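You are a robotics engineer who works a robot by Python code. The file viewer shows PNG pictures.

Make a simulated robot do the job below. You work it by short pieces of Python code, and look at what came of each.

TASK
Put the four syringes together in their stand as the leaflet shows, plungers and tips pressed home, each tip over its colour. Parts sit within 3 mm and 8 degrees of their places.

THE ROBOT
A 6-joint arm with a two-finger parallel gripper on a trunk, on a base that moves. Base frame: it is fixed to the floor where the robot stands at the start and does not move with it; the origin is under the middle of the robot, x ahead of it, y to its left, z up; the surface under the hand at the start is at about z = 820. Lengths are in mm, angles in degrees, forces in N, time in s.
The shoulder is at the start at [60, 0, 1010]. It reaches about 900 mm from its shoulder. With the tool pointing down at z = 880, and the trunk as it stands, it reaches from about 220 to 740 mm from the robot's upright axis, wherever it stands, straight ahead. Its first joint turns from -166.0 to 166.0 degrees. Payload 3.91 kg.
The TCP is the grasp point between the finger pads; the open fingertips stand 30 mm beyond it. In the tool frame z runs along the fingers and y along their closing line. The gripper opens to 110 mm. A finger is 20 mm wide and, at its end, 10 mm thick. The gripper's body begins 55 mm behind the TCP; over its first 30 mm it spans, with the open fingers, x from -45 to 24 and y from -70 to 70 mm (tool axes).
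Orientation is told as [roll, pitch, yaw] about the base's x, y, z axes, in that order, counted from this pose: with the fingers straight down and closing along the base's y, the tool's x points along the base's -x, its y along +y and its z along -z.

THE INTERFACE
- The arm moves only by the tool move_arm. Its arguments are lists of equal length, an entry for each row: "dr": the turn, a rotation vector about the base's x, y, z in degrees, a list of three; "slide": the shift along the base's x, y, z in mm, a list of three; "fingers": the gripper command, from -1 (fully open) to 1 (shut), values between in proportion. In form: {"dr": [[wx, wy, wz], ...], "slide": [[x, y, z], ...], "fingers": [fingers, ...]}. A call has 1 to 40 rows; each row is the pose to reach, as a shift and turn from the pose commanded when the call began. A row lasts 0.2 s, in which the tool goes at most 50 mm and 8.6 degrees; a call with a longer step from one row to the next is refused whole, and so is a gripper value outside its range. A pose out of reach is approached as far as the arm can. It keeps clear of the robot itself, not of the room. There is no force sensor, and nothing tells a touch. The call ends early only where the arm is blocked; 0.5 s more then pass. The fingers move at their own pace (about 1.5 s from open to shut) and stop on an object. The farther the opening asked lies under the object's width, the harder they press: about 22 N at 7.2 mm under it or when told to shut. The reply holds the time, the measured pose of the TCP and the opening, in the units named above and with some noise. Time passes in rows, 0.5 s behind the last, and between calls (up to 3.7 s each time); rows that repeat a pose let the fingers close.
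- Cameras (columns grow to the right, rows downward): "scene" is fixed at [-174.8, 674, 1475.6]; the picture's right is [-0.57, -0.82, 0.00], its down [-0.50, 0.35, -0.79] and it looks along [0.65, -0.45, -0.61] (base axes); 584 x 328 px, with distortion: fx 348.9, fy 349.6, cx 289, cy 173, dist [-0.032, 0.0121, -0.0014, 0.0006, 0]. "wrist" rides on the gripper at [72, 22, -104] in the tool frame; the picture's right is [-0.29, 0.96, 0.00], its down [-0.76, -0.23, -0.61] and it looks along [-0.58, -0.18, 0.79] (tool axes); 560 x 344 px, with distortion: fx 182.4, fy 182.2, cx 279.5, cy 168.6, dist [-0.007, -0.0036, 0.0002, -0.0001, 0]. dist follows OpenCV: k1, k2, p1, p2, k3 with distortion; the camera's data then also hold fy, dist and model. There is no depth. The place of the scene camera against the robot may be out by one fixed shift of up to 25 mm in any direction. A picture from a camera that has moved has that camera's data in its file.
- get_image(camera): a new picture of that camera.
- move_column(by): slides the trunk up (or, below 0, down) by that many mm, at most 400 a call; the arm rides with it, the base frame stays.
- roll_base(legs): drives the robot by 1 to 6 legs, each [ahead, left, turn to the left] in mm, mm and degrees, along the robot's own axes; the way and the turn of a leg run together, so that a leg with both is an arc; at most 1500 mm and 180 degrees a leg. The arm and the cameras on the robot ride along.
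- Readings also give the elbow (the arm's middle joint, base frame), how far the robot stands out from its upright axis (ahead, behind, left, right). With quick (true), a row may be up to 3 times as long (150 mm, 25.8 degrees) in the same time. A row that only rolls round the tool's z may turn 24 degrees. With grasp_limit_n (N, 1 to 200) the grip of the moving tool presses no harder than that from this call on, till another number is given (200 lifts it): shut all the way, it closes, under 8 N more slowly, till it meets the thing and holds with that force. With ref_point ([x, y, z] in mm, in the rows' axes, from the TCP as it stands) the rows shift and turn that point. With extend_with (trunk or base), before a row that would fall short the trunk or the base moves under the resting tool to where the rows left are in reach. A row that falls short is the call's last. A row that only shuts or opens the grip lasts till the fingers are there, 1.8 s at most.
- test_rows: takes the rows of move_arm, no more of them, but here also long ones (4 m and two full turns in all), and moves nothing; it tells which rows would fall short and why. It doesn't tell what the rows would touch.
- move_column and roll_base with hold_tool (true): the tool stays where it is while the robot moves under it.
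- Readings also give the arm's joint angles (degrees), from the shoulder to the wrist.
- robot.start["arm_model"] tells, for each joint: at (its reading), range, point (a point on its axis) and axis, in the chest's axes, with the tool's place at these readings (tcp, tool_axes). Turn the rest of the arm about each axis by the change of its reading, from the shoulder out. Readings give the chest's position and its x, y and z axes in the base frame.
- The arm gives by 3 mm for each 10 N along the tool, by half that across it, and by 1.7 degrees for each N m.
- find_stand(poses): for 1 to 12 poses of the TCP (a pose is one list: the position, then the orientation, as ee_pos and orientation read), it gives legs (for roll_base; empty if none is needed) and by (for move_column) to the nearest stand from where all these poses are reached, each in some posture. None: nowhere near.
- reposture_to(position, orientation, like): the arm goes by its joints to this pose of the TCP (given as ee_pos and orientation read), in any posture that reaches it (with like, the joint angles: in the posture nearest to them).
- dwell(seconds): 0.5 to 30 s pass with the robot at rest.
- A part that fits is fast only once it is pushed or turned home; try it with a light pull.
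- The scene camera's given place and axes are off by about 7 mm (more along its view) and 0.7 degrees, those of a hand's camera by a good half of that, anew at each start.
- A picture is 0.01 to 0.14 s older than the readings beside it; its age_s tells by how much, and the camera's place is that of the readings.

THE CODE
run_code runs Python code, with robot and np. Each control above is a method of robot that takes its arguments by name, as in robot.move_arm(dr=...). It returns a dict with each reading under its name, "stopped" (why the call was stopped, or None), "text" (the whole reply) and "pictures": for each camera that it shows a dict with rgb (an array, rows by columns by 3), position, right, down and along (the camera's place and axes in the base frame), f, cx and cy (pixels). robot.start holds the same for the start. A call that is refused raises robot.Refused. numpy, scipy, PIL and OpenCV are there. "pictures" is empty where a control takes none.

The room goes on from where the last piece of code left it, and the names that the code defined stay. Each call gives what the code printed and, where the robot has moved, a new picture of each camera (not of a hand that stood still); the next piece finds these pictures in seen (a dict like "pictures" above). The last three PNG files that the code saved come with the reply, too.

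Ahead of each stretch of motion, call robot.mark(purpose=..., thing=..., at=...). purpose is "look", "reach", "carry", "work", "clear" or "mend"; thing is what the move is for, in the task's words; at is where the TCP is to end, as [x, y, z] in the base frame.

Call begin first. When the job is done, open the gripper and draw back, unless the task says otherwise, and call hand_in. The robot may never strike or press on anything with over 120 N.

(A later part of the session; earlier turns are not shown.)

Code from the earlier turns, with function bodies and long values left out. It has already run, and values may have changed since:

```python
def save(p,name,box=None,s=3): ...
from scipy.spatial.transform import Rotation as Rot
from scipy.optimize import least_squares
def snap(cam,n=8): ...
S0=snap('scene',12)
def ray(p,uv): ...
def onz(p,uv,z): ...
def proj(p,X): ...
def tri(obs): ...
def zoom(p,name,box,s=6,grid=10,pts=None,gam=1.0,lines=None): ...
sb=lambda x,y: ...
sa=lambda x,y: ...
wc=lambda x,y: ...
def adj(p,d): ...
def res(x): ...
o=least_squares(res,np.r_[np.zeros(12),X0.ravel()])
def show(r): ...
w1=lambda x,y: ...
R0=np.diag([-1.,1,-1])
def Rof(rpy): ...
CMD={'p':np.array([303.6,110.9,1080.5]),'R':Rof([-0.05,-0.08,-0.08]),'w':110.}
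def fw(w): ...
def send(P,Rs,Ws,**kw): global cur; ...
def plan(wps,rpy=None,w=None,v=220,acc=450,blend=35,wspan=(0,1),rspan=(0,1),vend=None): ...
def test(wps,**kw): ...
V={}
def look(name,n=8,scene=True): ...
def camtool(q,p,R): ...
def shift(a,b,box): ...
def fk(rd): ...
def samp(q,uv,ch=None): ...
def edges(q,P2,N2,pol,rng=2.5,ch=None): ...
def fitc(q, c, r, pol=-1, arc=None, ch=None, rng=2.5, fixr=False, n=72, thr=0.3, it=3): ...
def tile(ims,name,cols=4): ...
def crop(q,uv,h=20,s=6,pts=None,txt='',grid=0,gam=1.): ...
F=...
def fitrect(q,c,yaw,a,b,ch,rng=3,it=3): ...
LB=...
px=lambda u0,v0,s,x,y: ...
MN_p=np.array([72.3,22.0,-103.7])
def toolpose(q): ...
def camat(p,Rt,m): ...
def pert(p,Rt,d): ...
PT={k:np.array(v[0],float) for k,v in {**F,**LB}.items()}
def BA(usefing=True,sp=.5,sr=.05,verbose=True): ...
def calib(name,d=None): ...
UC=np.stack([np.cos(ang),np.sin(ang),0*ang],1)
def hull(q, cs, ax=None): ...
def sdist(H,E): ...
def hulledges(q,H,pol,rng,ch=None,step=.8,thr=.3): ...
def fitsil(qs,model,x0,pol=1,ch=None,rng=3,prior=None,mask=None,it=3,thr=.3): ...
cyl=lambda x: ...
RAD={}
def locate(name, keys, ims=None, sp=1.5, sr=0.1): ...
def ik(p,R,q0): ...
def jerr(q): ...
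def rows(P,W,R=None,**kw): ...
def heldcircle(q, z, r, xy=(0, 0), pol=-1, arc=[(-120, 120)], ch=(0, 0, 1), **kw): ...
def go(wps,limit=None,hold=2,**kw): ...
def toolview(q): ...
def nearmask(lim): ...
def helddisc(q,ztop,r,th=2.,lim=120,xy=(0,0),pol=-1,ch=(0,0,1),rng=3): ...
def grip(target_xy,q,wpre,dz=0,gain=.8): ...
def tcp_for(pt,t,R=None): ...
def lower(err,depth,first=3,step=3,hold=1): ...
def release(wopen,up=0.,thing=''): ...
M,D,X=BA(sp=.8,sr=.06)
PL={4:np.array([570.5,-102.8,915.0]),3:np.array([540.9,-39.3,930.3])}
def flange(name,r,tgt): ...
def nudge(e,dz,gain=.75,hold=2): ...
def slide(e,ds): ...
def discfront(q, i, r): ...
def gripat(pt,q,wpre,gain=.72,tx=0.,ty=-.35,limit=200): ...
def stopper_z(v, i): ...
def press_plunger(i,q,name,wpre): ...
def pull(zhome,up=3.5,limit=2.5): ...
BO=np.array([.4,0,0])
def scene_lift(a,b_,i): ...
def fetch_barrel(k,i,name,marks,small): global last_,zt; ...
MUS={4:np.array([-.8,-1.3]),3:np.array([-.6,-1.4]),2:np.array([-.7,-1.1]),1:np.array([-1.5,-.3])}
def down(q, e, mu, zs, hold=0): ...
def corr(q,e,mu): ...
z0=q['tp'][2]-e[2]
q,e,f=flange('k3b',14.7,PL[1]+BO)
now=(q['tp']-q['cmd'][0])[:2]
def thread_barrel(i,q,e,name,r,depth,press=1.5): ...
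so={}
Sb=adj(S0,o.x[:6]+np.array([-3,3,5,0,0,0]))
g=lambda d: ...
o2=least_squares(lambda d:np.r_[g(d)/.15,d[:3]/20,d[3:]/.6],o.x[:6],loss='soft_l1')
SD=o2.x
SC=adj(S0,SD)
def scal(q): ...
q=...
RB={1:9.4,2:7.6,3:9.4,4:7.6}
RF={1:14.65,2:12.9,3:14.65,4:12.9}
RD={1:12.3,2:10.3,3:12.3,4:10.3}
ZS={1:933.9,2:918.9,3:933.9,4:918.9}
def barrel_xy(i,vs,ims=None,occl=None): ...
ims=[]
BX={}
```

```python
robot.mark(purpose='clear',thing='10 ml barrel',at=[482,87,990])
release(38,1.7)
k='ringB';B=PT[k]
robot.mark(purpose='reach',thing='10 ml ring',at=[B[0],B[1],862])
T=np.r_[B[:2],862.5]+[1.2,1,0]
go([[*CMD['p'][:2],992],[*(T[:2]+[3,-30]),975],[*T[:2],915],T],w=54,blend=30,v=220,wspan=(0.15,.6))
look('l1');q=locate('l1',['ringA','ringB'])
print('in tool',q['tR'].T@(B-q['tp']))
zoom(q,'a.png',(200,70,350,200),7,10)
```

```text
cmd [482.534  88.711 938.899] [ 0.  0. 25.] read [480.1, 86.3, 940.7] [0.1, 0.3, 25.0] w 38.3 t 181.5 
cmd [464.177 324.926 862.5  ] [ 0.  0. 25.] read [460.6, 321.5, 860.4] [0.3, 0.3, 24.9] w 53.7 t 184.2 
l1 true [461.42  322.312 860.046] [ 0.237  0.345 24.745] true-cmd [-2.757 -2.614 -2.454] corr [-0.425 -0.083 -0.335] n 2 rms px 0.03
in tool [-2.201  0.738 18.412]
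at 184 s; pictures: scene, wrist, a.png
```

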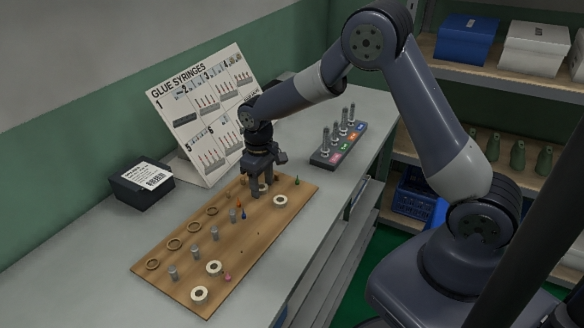

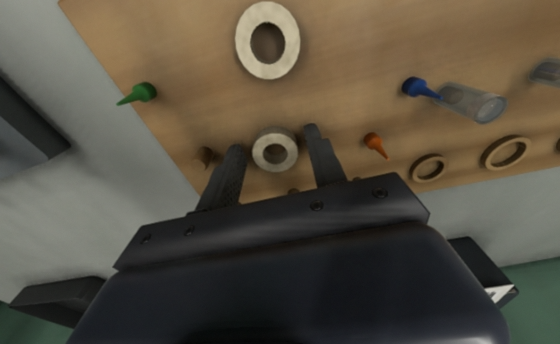

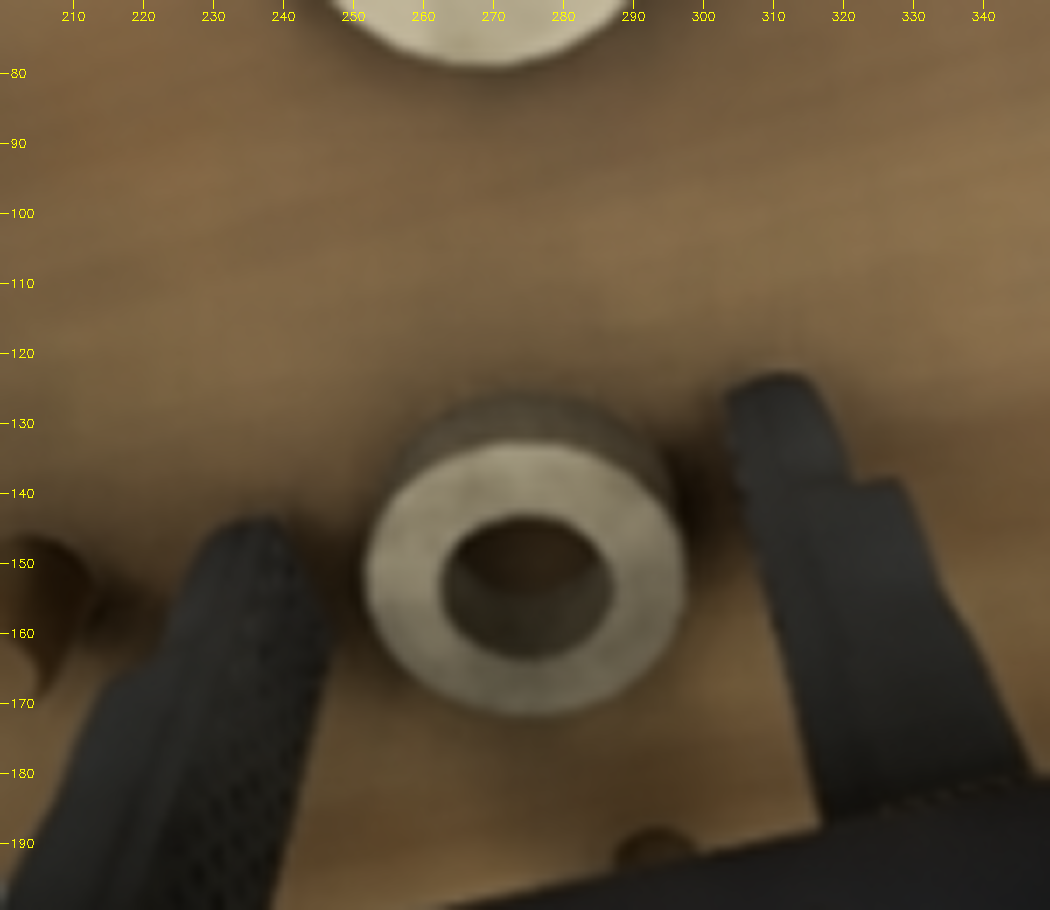

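```python
TCH={'green':(-1,1.6,-.6),'orange':(1,-1.25,-.2),'blue':(-1,0,1),'pink':(.3,-1.3,1.)}
TIP={'green':np.array([431.,224.5]),'orange':np.array([446.,403.5]),'blue':np.array([400.,413.]),'pink':np.array([258.,531.])}
def infront(q,X):
    d=np.array(X)-q['position'];z=d@q['along'];return z>0 and np.hypot(d@q['right'],d@q['down'])/z<1.75
ims=[]
for k,vs in(('green',['l1','k4p','a3','a1']),('orange',['l1','k4p','f1','c1']),('blue',['l1','d1','e1','c1'])):
    for v in vs:
        q=V[v];ax=proj(q,[[*TIP[k],z] for z in np.arange(827,863,5)]);ims.append(crop(q,ax[3],22,7,ax,v,gam=.8))
tile(ims,'a.png',4)
```

```text
at 184 s; pictures: a.png
```

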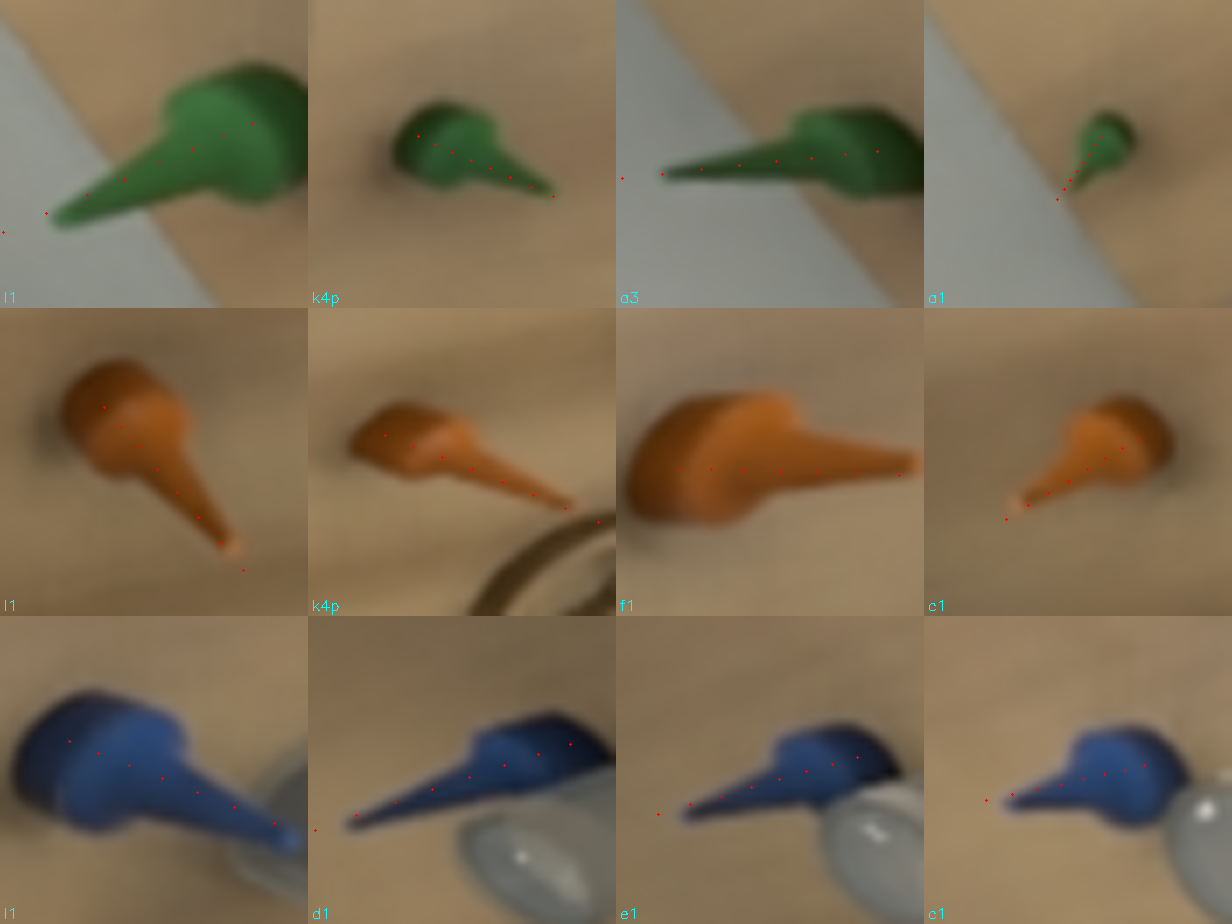

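```python
def fitunion(qs,model,x0,pol,ch=None,rng=3,prior=None,mask=None,it=3,thr=.25):
    x=np.array(x0,float)
    for k in range(it):
        Es=[]
        for q in qs:
            Hs=[hull(q,cs) for cs in model(x)];El=[]
            for j,H_ in enumerate(Hs):
                E=hulledges(q,H_,pol,rng if k==0 else 1.5,ch,thr=thr)
                for jj,H2 in enumerate(Hs):
                    if jj!=j and len(E):E=E[sdist(H2,E)>1.2]
                El.append(E)
            E=np.concatenate(El)
            if mask is not None:E=E[mask(q,E,x)]
            Es.append(E)
        f=lambda x:np.concatenate([np.min([sdist(hull(q,cs),E) for cs in model(x)],0) for q,E in zip(qs,Es)]+([] if prior is None else [(x-np.array(x0))/np.array(prior)*.3]))
        o_=least_squares(f,x,loss='cauchy',f_scale=.3);x=o_.x
    return x,Es,np.median(np.abs(o_.fun))
def tipmodel(x):
    cx,cy,z0,h1,r1,r2,h2,r3=x
    return [[([cx,cy,z0],r1),([cx,cy,z0+h1],r1)],[([cx,cy,z0+h1],r2),([cx,cy,z0+h2],r3)]]
ims=[];TP_={}
for k,vs in(('green',['l1','k4p','a3','a1','e3']),('orange',['l1','k4p','f1','c1','a4']),('blue',['l1','c1','a4','a1'])):
    x,Es,e=fitunion([V[v] for v in vs],tipmodel,[*TIP[k],827,10.5,5.5,2.7,30.5,.7],-1,TCH[k],rng=3.5,it=4);print(k,x,e);TP_[k]=x;TIP[k]=x[:2].copy()
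    for v,E in zip(vs,Es):ims.append(crop(V[v],E.mean(0),22,6,E,v,gam=.8))
tile(ims,'a.png',5)
```

```text
green [430.591 226.913 827.3     8.822   5.423   3.028  31.639   0.691] 0.20011338661618355
orange [445.242 403.296 827.058   8.893   5.717   3.281  31.828   0.734] 0.10039687216127899
blue [400.834 413.395 827.445   9.193   5.497   3.075  31.812   0.738] 0.10394184079933078
at 184 s; pictures: a.png
```

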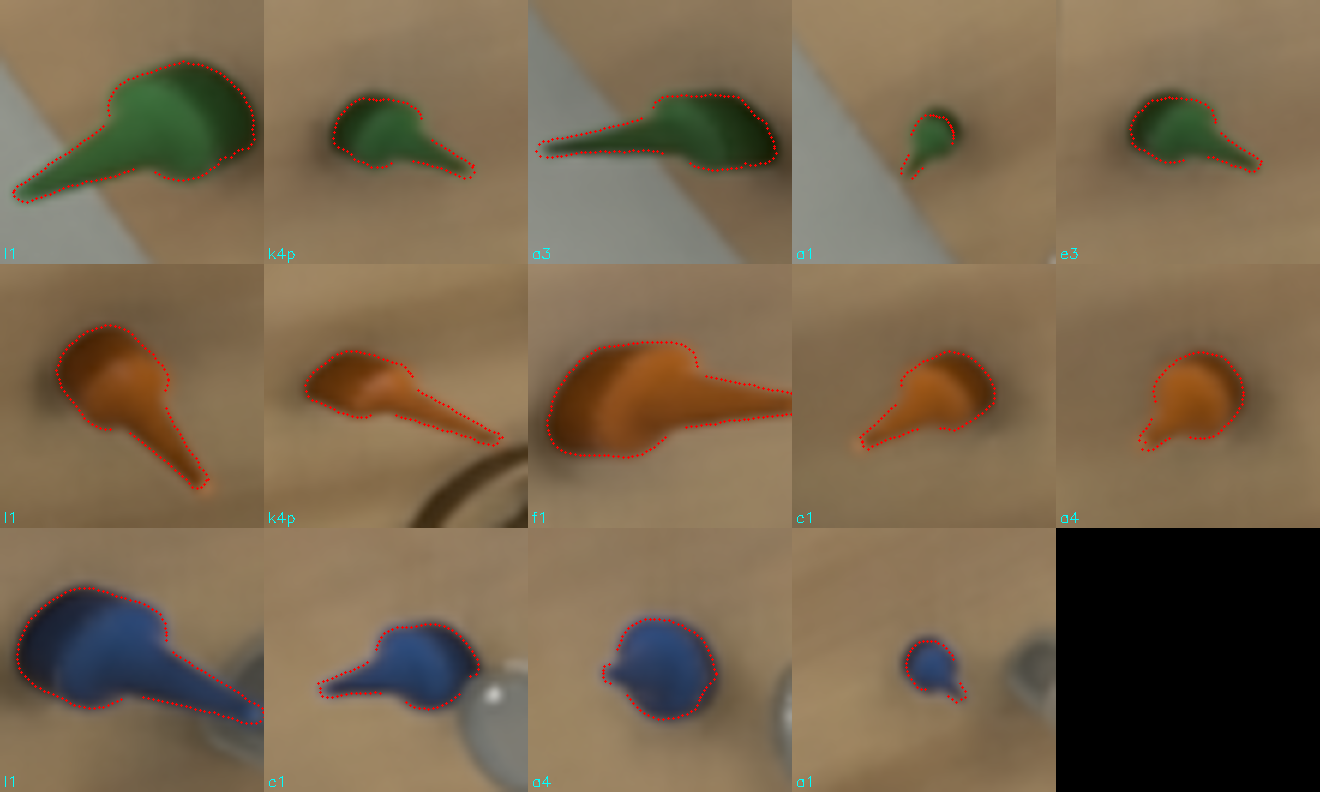

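```python
TSH=[827.2,9.0,5.6,3.1,31.8,.72]
TCH['green']=(-1,.9,-.2)
def tipfit(q,k,xy=None,rng=3):
    x,Es,e=fitunion([q],lambda x:tipmodel([x[0],x[1],*TSH]),TIP[k] if xy is None else xy,-1,TCH[k],rng=rng);return x,Es[0],e
x,Es,e=fitunion([V[v] for v in['l1','k4p','a3','e3']],lambda x:tipmodel([x[0],x[1],*TSH]),TIP['green'],-1,TCH['green']);print(x,e);TIP['green']=x
for k in TIP:PT['t'+k]=np.r_[TIP[k],838.]
def locate(name,keys,ims=None,sp=1.2,sr=.08):
    q=calib(name);ob={}
    for k in keys:
        c=PT[k];uv=proj(q,c)[0]
        if not(infront(q,c) and 12<uv[0]<548 and 12<uv[1]<(200 if 130<uv[0]<440 else 300)):continue
        try:
            if k[0]=='L':
                f=fitrect(q,c,24.9,11.3,25.2,LB[k][1])
                if f is None or f['rms']>.2 or abs(f['x'][3]-11.3)>.8 or abs(f['x'][4]-25.2)>.9:continue
            elif k[0]=='t':
                x,E,e=tipfit(q,k[1:])
                if e>.3 or len(E)<25:continue
                f=dict(uv=proj(q,np.r_[x,838.])[0],E=E)
            else:
                f=fitc(q,c,RAD[k],-1,arc=None if k[0]=='r' else [(-120,120)],ch=(0,0,1),rng=3)
                if f is None or f['rms']>.2 or abs(f['r']-RAD[k])>.5:continue
        except Exception as ex: continue
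        ob[k]=f['uv']
        if ims is not None: ims.append(crop(q,f['uv'],20,4,f['E'],k))
    tp=toolpose(q)
    if ob:
        sg=np.array([[.25 if k[0]=='t' else .1]*2 for k in ob])
        g=lambda d:((proj(camat(*pert(*tp,d),M),np.array([PT[k] for k in ob]))-np.array(list(ob.values())))/sg).ravel()
        d=least_squares(lambda d:np.r_[g(d),d[:3]/sp,d[3:]/sr],np.zeros(6),loss='soft_l1').x;rms=np.sqrt(np.mean(g(d)**2))
    else: d=np.zeros(6);rms=-1
    calib(name,d);q['obs']=ob
    print(name,'true',q['tp'],Rot.from_matrix(q['tR']@R0).as_euler('xyz',degrees=True),'true-cmd',q['tp']-q['cmd'][0],'marks',list(ob),'rms %.2f'%rms)
    return q
TK=['tgreen','torange','tblue']
q=locate('l1',['ringA','ringB']+TK)
def heldring(q,zt,big,xy=(0,0)):
    ro,ri=(18.4,9.8) if big else (16.7,8.0)
    a=heldcircle(q,zt,ri,xy,pol=1,arc=None,ch=None,rng=3)
    b=heldcircle(q,zt,ro,a['t'][:2],pol=-1,arc=[(-35,35)],ch=None,fixr=True,rng=2)
    print('  bore',a['t'],'r %.2f'%a['r'],'outer',b['t'])
    a['E']=np.r_[a['E'],b['E']];return a
gripat(B,q,44,gain=.6)
look('l2');q=locate('l2',['ringA']+TK)
zt=q['tp'][2]-841.6;f=heldring(q,zt,True)
zoom(q,'a.png',(220,100,330,190),9,10,f['E'])
```

```text
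[430.649 227.056] 0.10095840478867357
l1 true [461.426 322.307 860.021] [ 0.19   0.351 24.739] true-cmd [-2.751 -2.619 -2.479] marks ['ringA', 'ringB', 'tgreen', 'torange', 'tblue'] rms 0.38
cmd [465.019 326.088 862.5  ] [ 0.  0. 25.] read [462.2, 323.0, 862.0] [0.2, 0.0, 24.8] w 36.3 t 185.6 
l2 true [462.565 323.935 861.846] [ 0.001 -0.088 24.737] true-cmd [-2.454 -2.153 -0.654] marks ['ringA', 'tgreen', 'torange', 'tblue'] rms 0.31
  bore [-1.115 -0.077 20.246] r 9.99 outer [-0.61  -0.009 20.246]
at 186 s; pictures: scene, wrist, a.png
```

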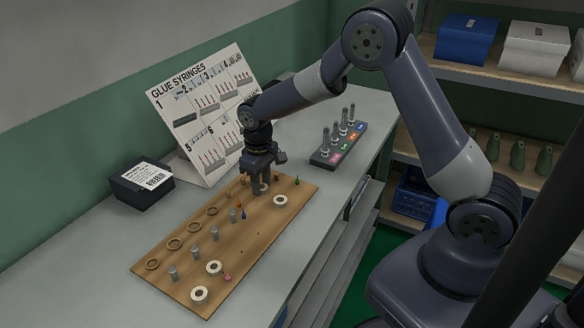

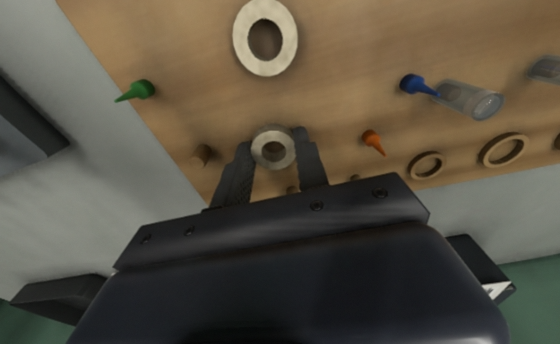

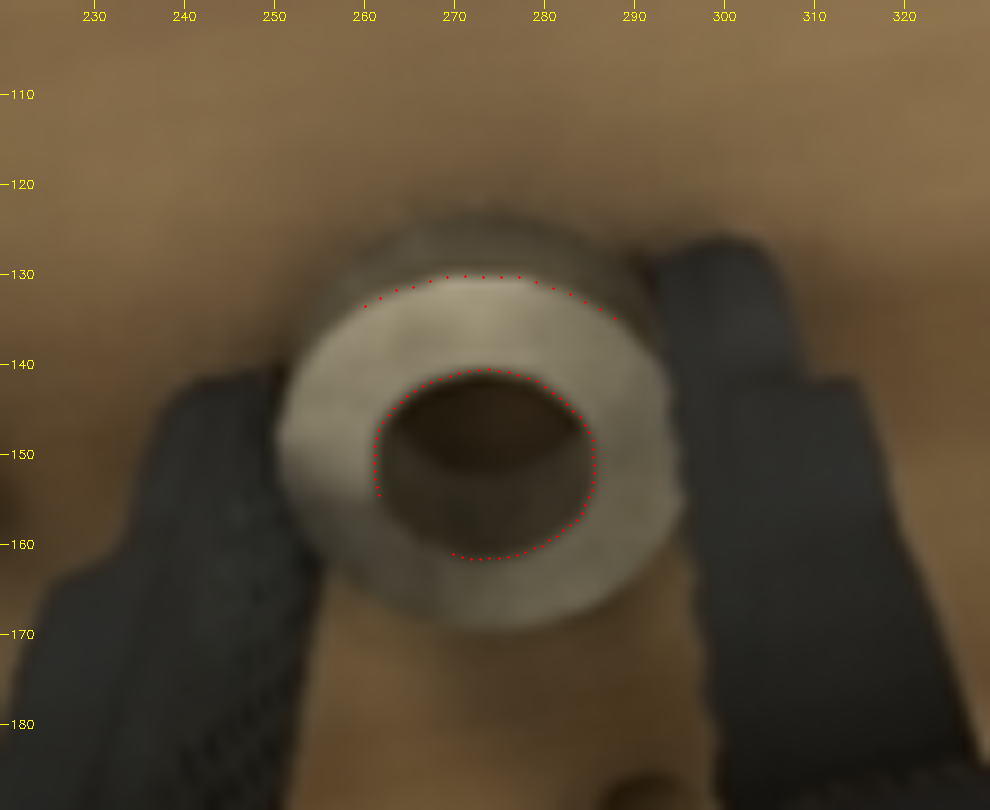

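```python
def heldring(q,zt,big,xy=(0,0)):
    ro,ri=(18.4,9.8) if big else (16.7,8.0)
    a=heldcircle(q,zt,ri,xy,pol=1,arc=None,ch=None,rng=3)
    b=heldcircle(q,zt,ro,a['t'][:2],pol=0,arc=[(-55,55),(140,220)],ch=None,rng=1.5,thr=.15)
    print('  bore',a['t'],'r %.2f'%a['r'],'outer',b['t'],'r %.2f'%b['r'])
    b['E']=np.r_[a['E'],b['E']];b['bore']=a['t'];return b
f=heldring(q,zt,True)
i=3;T=tcp_for(np.r_[BX[i],ZS[i]+11+14.7],f['t'])-np.r_[MUS[i],.4]
robot.mark(purpose='carry',thing='10 ml ring',at=[T[0],T[1],893])
go([[*CMD['p'][:2],930],[*(CMD['p'][:2]+[10,-130]),1003],[*T[:2],1003],T],blend=40,v=230)
look('l3');q=locate('l3',list(LB));f=heldring(q,zt,True)
ims=[];fm=lambda q,E:sdist(hull(q,[(q['tp']+q['tR']@f['t'],19),(q['tp']+q['tR']@(f['t']+[0,0,14.7]),19)]),E)>1
barrel_xy(3,['l3'],ims,fm);bx=barrel_xy(3,['k3','k4','k4p','l3'],None,lambda q,E:fm(q,E) if q is V['l3'] else np.ones(len(E),bool))
c=q['tp']+q['tR']@(f['t']+[0,0,14.7]);print('ring bottom',c,c[:2]-bx)
zoom(q,'a.png',(200,70,350,190),8,10,f['E']);tile(ims,'b.png')
```

```text
bore [-1.115 -0.077 20.246] r 9.99 outer [-0.855 -0.144 20.246] r 18.60
cmd [540.786 -38.99  979.446] [ 0.  0. 25.] read [539.9, -39.6, 981.6] [0.0, 0.3, 24.8] w 36.3 t 189.4 
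l3 true [540.45  -39.36  981.452] [-0.061  0.294 24.839] true-cmd [-0.337 -0.37   2.005] marks ['Lpink', 'Lgreen', 'Lor', 'Lblue'] rms 0.20
  bore [-0.947 -0.029 20.246] r 10.10 outer [-0.865 -0.052 20.246] r 18.65
barrel 3 off [ 0.079 -0.315] z 857.61 r 14.74 rms 0.01 [32]
barrel 3 off [-0.127 -0.349] z 857.92 r 14.64 rms 0.09 [24, 26, 24, 33]
ring bottom [541.11  -39.154 946.501] [0.367 0.696]
at 189 s; pictures: scene, wrist, a.png, b.png
```

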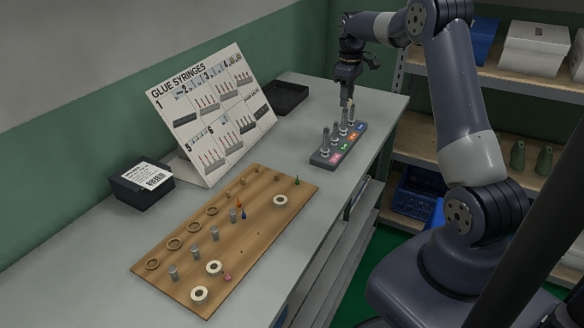

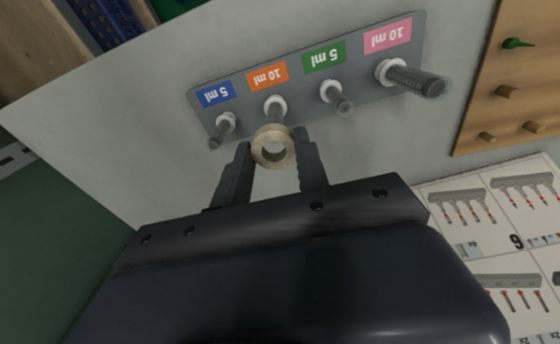

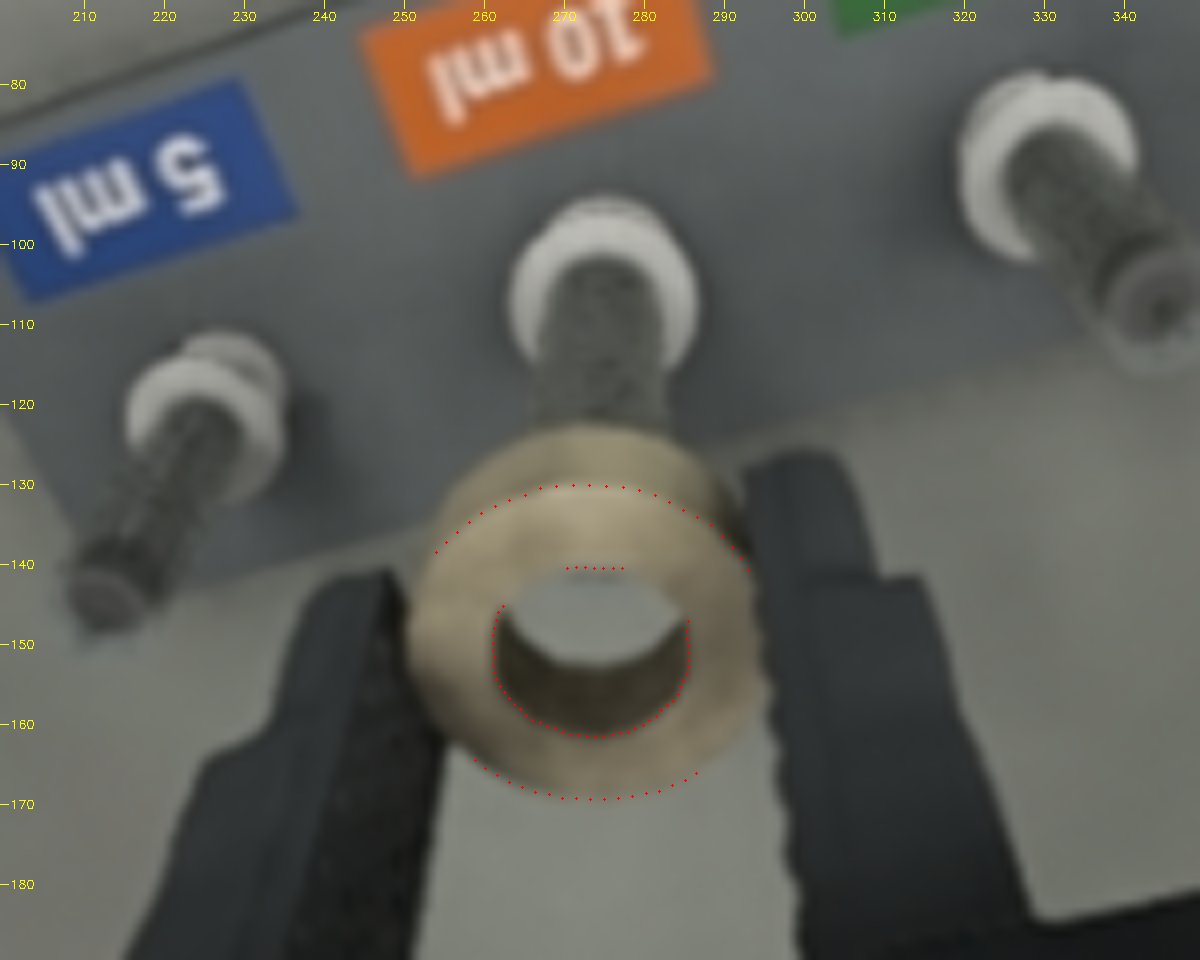

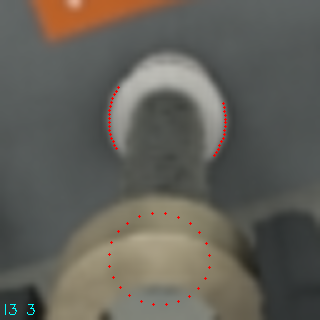

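```python
g_=fitc(V['l1'],PT['ringB'],18.4,0,arc=[(-55,55),(140,220)],rng=1.5,thr=.15);print('on board',g_['c'],g_['r'])
BX[3]=bx
def ringerr(name,i,big):
    look(name);q=locate(name,list(LB));f=heldring(q,zt,big)
    t=(f['t']*2+f['bore'])/3
    c=q['tp']+q['tR']@(t+[0,0,14.7]);e=c-np.r_[BX[i],ZS[i]];print('  ring bottom err',e);return q,e,f
e=c-np.r_[BX[3],ZS[3]];z0=q['tp'][2]-e[2]
down(q,e,np.array([-.4,-.7]),[z0+h for h in(10,7.5,5,3,2.5)],hold=1)
q,e,f=ringerr('l4',3,True)
zoom(q,'a.png',(220,80,330,190),8,10,f['E'])
```

```text
on board [462.96  323.896 841.625] 18.411348369905486
cmd [540.467 -39.439 970.95 ] [ 0.  0. 25.] read [538.7, -39.6, 971.9] [0.0, 0.3, 24.8] w 36.3 t 190.7 
l4 true [540.445 -40.227 970.806] [ 0.03   0.329 24.839] true-cmd [-0.022 -0.788 -0.144] marks ['Lpink', 'Lgreen', 'Lor', 'Lblue'] rms 0.32
  bore [-1.036 -0.04  20.246] r 10.04 outer [-0.846 -0.079 20.246] r 18.63
  ring bottom err [ 0.365 -0.123  1.955]
at 191 s; pictures: scene, wrist, a.png
```

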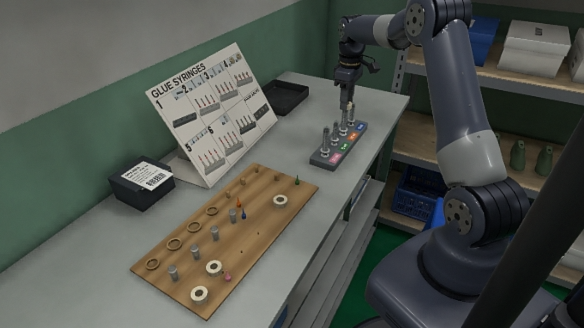

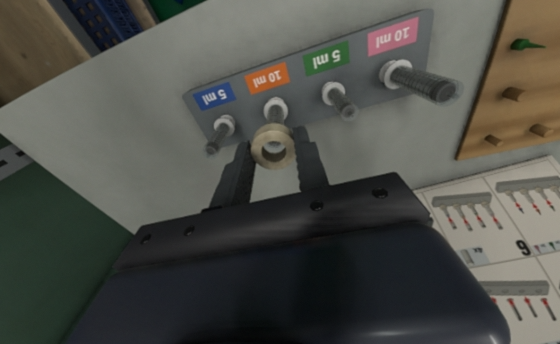

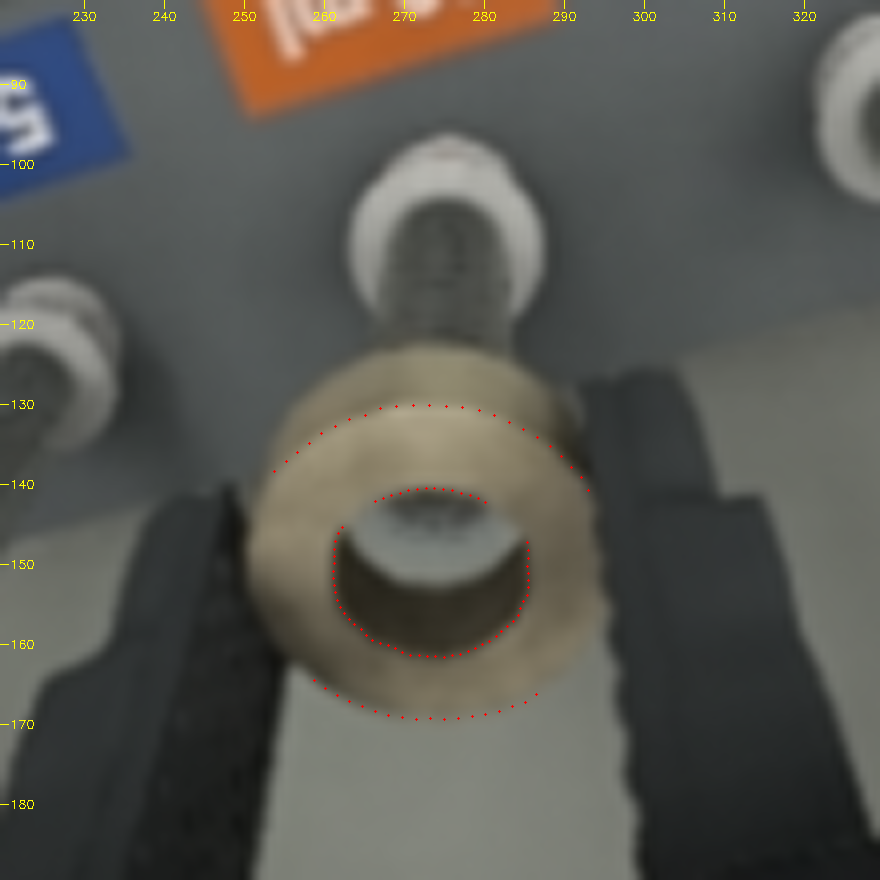

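```python
def ring_depth(vs,zt,big,r0):
    rs=[heldring(V[v],zt,big)['r'] for v in vs];zc=-(MN_p[2]+M[2])
    return (zt+zc)*r0/np.mean(rs)-zc
zt=ring_depth(['l2','l3','l4'],zt,True,18.42);print(zt)
f=heldring(q,zt,True);t=(f['t']*2+f['bore'])/3
e=q['tp']+q['tR']@(t+[0,0,14.7])-np.r_[BX[3],ZS[3]];print(e)
z0=q['tp'][2]-e[2]
down(q,e,np.array([-.2,-.8]),[z0+h for h in(3,2,0,-2,-4.5)],hold=1)
q,e,f=ringerr('l5',3,True)
zoom(q,'a.png',(220,80,330,190),8,10,f['E'])
```

```text
bore [-1.115 -0.077 20.246] r 9.99 outer [-0.855 -0.144 20.246] r 18.60
  bore [-0.947 -0.029 20.246] r 10.10 outer [-0.865 -0.052 20.246] r 18.65
  bore [-1.036 -0.04  20.246] r 10.04 outer [-0.846 -0.079 20.246] r 18.63
18.822901983107215
  bore [-0.2    0.263 18.823] r 9.93 outer [-0.02   0.225 18.823] r 18.43
[-0.507 -0.193  3.384]
cmd [541.107 -39.237 962.523] [ 0.  0. 25.] read [540.1, -39.9, 967.8] [-0.2, 0.3, 24.8] w 36.3 t 192.0 
l5 true [540.637 -39.122 968.183] [-0.246  0.306 24.838] true-cmd [-0.471  0.115  5.66 ] marks ['Lpink', 'Lgreen', 'Lor', 'Lblue'] rms 0.17
  bore [-0.246  0.248 18.823] r 9.91 outer [-0.044  0.259 18.823] r 18.43
  ring bottom err [-0.214  0.8    0.759]
at 192 s; pictures: scene, wrist, a.png
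```

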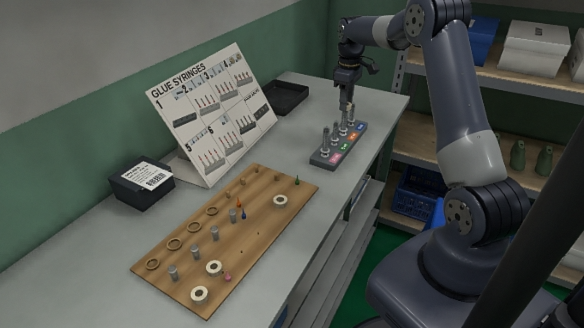

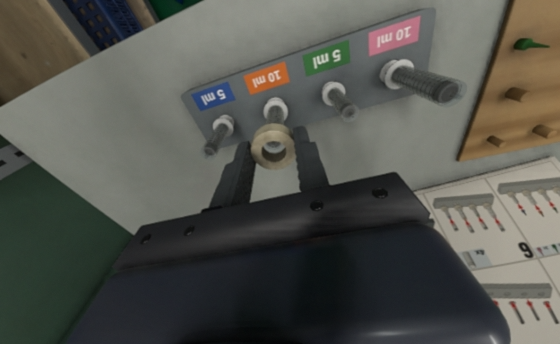

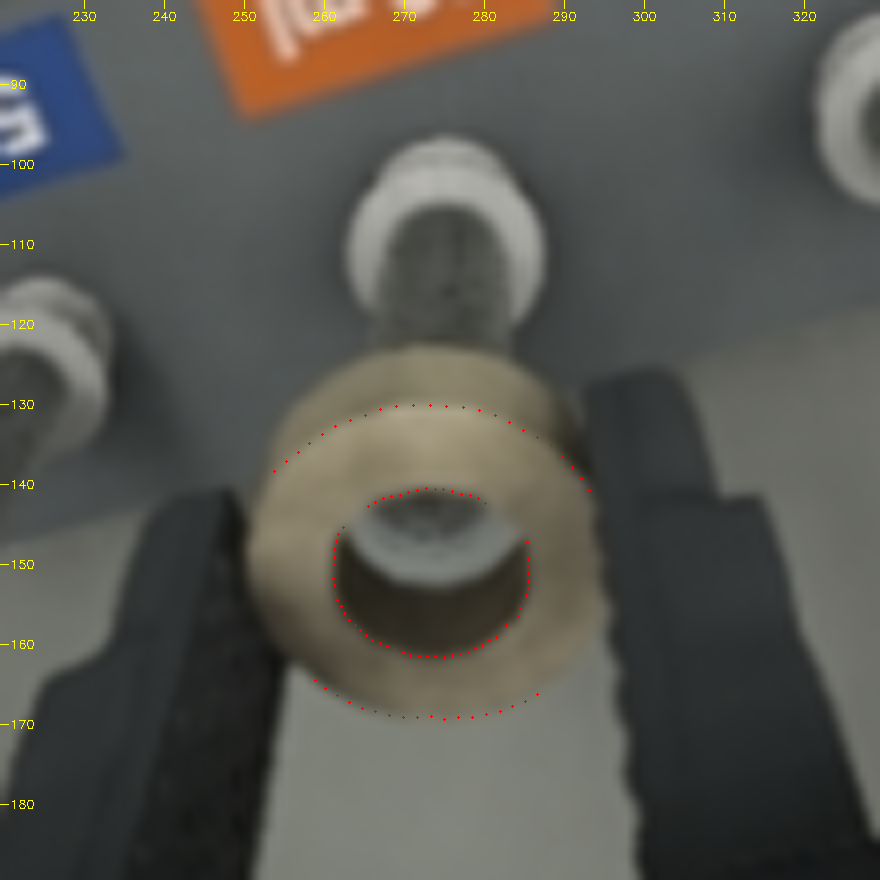

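```python
fm=lambda q,E:sdist(hull(q,[(q['tp']+q['tR']@f['t'],19),(q['tp']+q['tR']@(f['t']+[0,0,14.7]),19)]),E)>1
for v in('l3','l4','l5'):barrel_xy(3,[v],None,fm)
V['l5b']=dict(V['l5']);V['l5b']['f32']=snap('wrist',24)['f32']
def enh(q,box,s,lo,hi,pts=None):
    q2=dict(q);q2['f32']=np.clip((q['f32']-lo)/(hi-lo)*255,0,255);return zoom(q2,None,box,s,10,pts)
q=V['l5b']
pts=np.r_[proj(q,np.r_[BX[3],934.5]+9.4*UC[::3])]
tile([enh(V['l4'],(253,112,297,166),16,50,140),enh(q,(253,112,297,166),16,50,140,pts)],'a.png')
```

```text
barrel 3 off [ 0.079 -0.315] z 857.61 r 14.74 rms 0.01 [32]
barrel 3 off [ 0.035 -0.387] z 857.61 r 14.74 rms 0.01 [35]
barrel 3 off [0.61  0.199] z 857.61 r 14.74 rms 0.02 [35]
at 192 s; pictures: a.png
```

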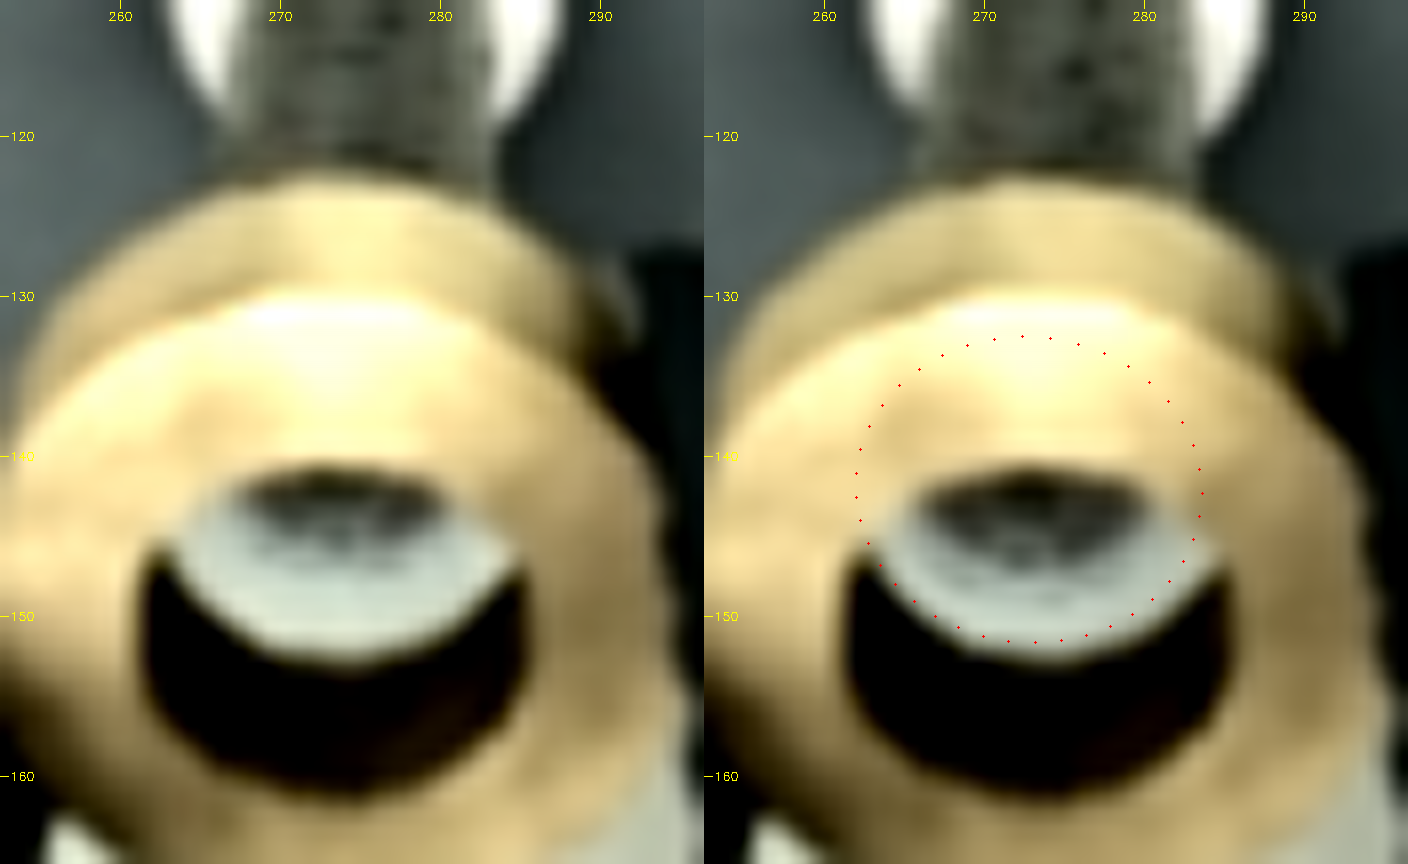

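```python
robot.mark(purpose='mend',thing='10 ml ring',at=[540,-40,893])
zt=19.6;z0=968.18
b=np.r_[CMD['p'][:2]+[-.6,-.3],0]
rows([b+[0,0,z] for z in(966,969,971,970.6,970.3)],[0]*5)
q,e,f=ringerr('l6',3,True)
bx=barrel_xy(3,['l6'],None,fm)
print(e[:2]+BX[3]-bx)
zoom(q,'a.png',(220,80,330,190),8,10,f['E'])
```

```text
cmd [540.507 -39.537 970.3  ] [ 0.  0. 25.] read [537.2, -41.0, 970.9] [0.0, 0.3, 24.9] w 36.3 t 193.3 
l6 true [540.058 -40.381 970.522] [ 0.005  0.295 24.855] true-cmd [-0.449 -0.844  0.222] marks ['Lpink', 'Lgreen', 'Lor', 'Lblue'] rms 0.15
  bore [-0.677  0.076 19.6  ] r 9.99 outer [-0.505  0.123 19.6  ] r 18.55
  ring bottom err [-0.381 -0.269  2.32 ]
barrel 3 off [-0.088 -0.368] z 857.61 r 14.73 rms 0.01 [34]
[-0.42 -0.25]
at 193 s; pictures: scene, wrist, a.png
```

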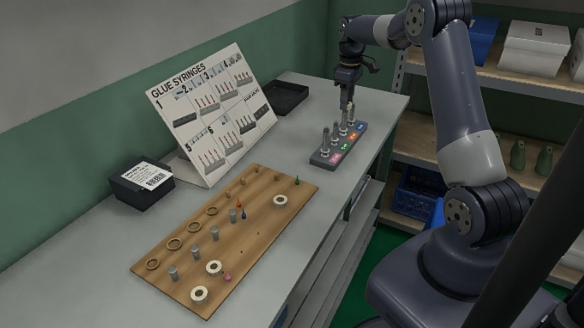

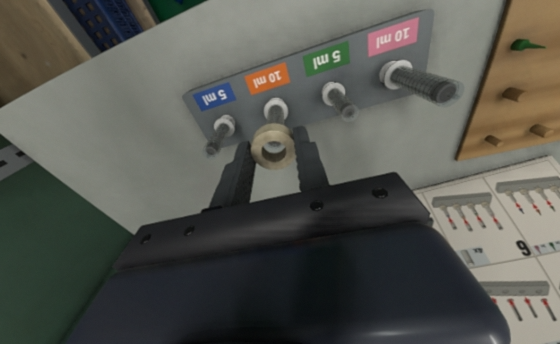

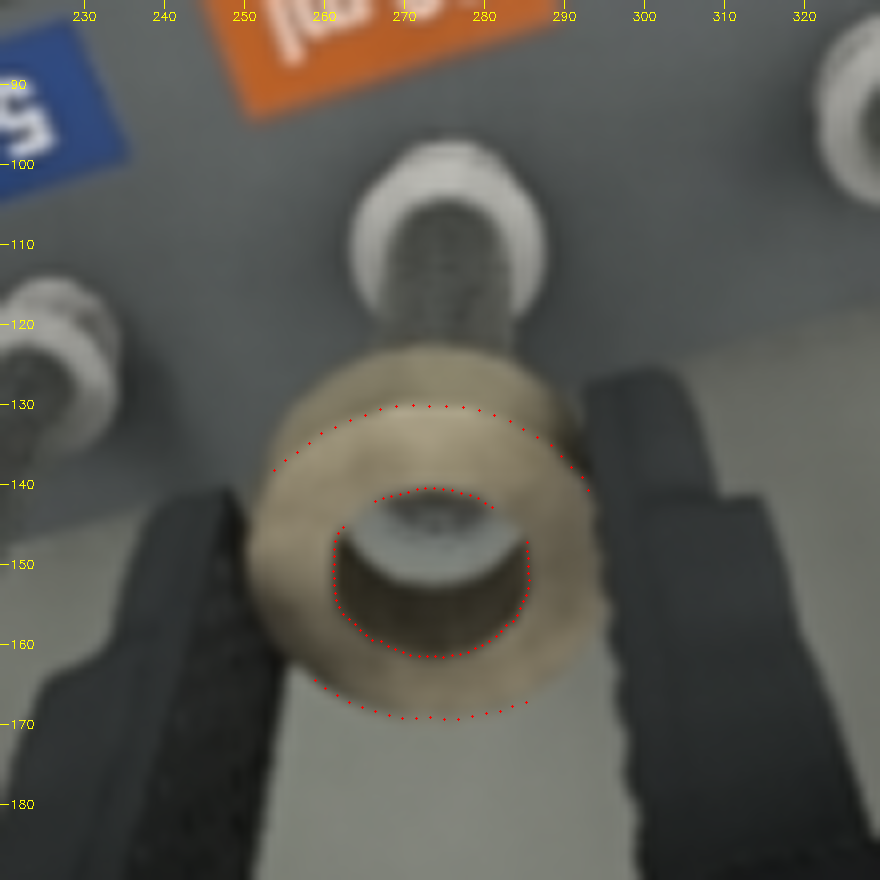

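```python
b=np.r_[CMD['p'][:2]+[.15,.05],0]
rows([b+[0,0,z] for z in(969,967.5,966,964.5,964.5)],[0]*5)
q,e,f=ringerr('l7',3,True)
bx=barrel_xy(3,['l7'],None,fm)
zoom(q,'a.png',(220,80,330,190),8,10,f['E'])
```

```text
cmd [540.657 -39.487 964.5  ] [ 0.  0. 25.] read [539.0, -41.0, 964.9] [0.0, 0.3, 24.9] w 36.3 t 194.4 
l7 true [539.819 -40.058 964.576] [ 0.034  0.272 24.851] true-cmd [-0.839 -0.571  0.076] marks ['Lpink', 'Lgreen', 'Lor', 'Lblue'] rms 0.11
  bore [-0.724  0.087 19.6  ] r 9.96 outer [-0.465  0.101 19.6  ] r 18.53
  ring bottom err [-0.62   0.061 -3.627]
barrel 3 off [ 0.009 -0.398] z 857.61 r 14.73 rms 0.01 [36]
at 194 s; pictures: scene, wrist, a.png
```

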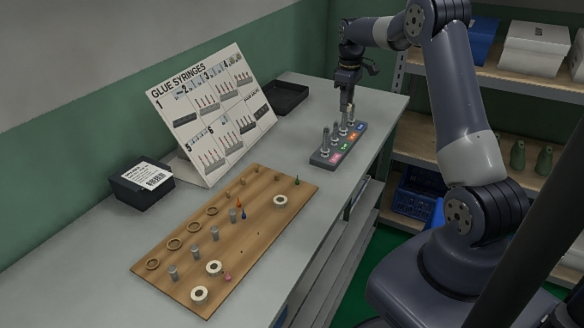

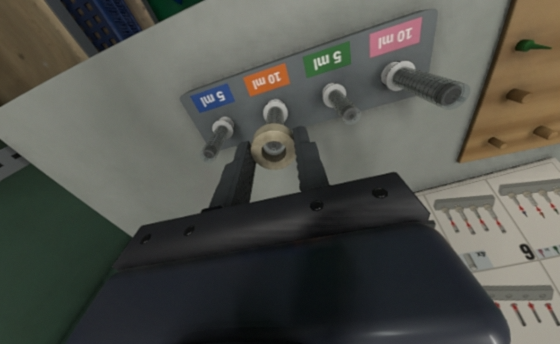

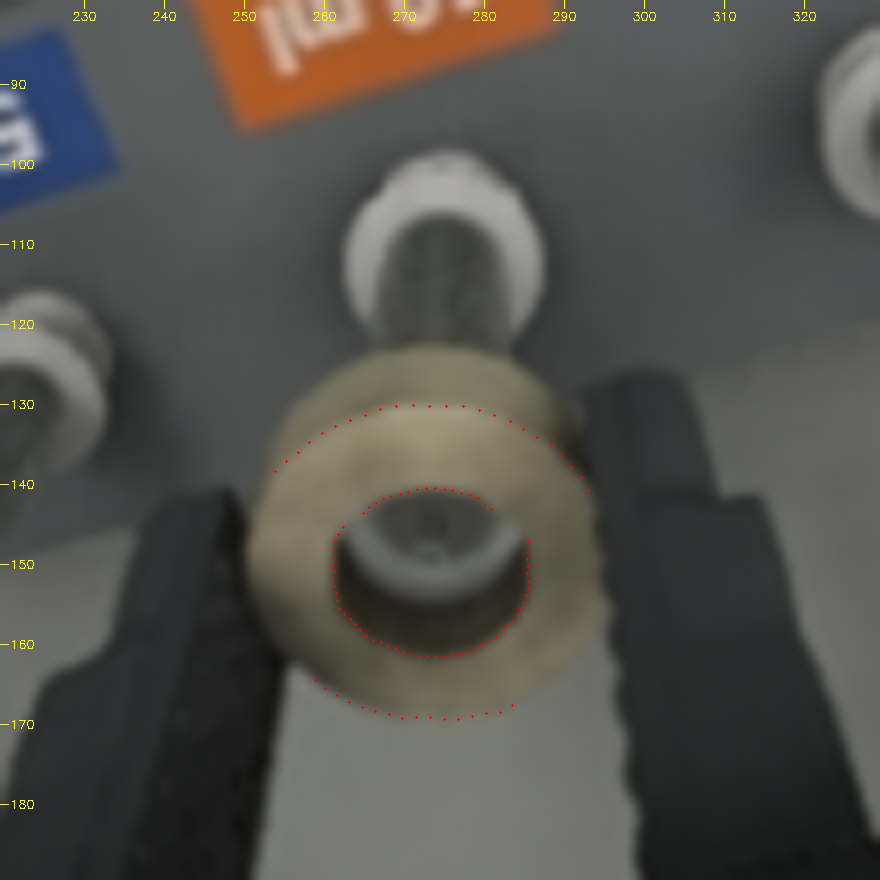

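```python
robot.mark(purpose='carry',thing='10 ml ring',at=[540,-40,892])
def slide_ring(q,name,zend,dxy=(0,0)):
    z=q['tp'][2];zs=[z-3]+list(np.linspace(z-10,zend+5,int(np.ceil((z-15-zend)/10))+1))+[zend+1.5,zend-1,zend-1]
    b=np.r_[CMD['p'][:2]+np.array(dxy),0];rows([b+[0,0,z] for z in zs],[0]*len(zs))
    look(name);q=locate(name,list(LB));zoom(q,'a.png',(200,80,350,210),7,10);return q
q=slide_ring(q,'l8',892.3,(.4,.3))
zoom(q['S'],'b.png',(305,70,385,170),8)
```

```text
cmd [541.057 -39.187 891.3  ] [ 0.  0. 25.] read [539.8, -39.8, 892.5] [0.0, 0.2, 24.9] w 36.3 t 196.8 
l8 true [540.159 -40.018 892.289] [-0.02   0.209 24.856] true-cmd [-0.899 -0.831  0.989] marks ['Lpink', 'Lgreen', 'Lor', 'Lblue'] rms 0.11
at 197 s; pictures: scene, wrist, a.png, b.png
```

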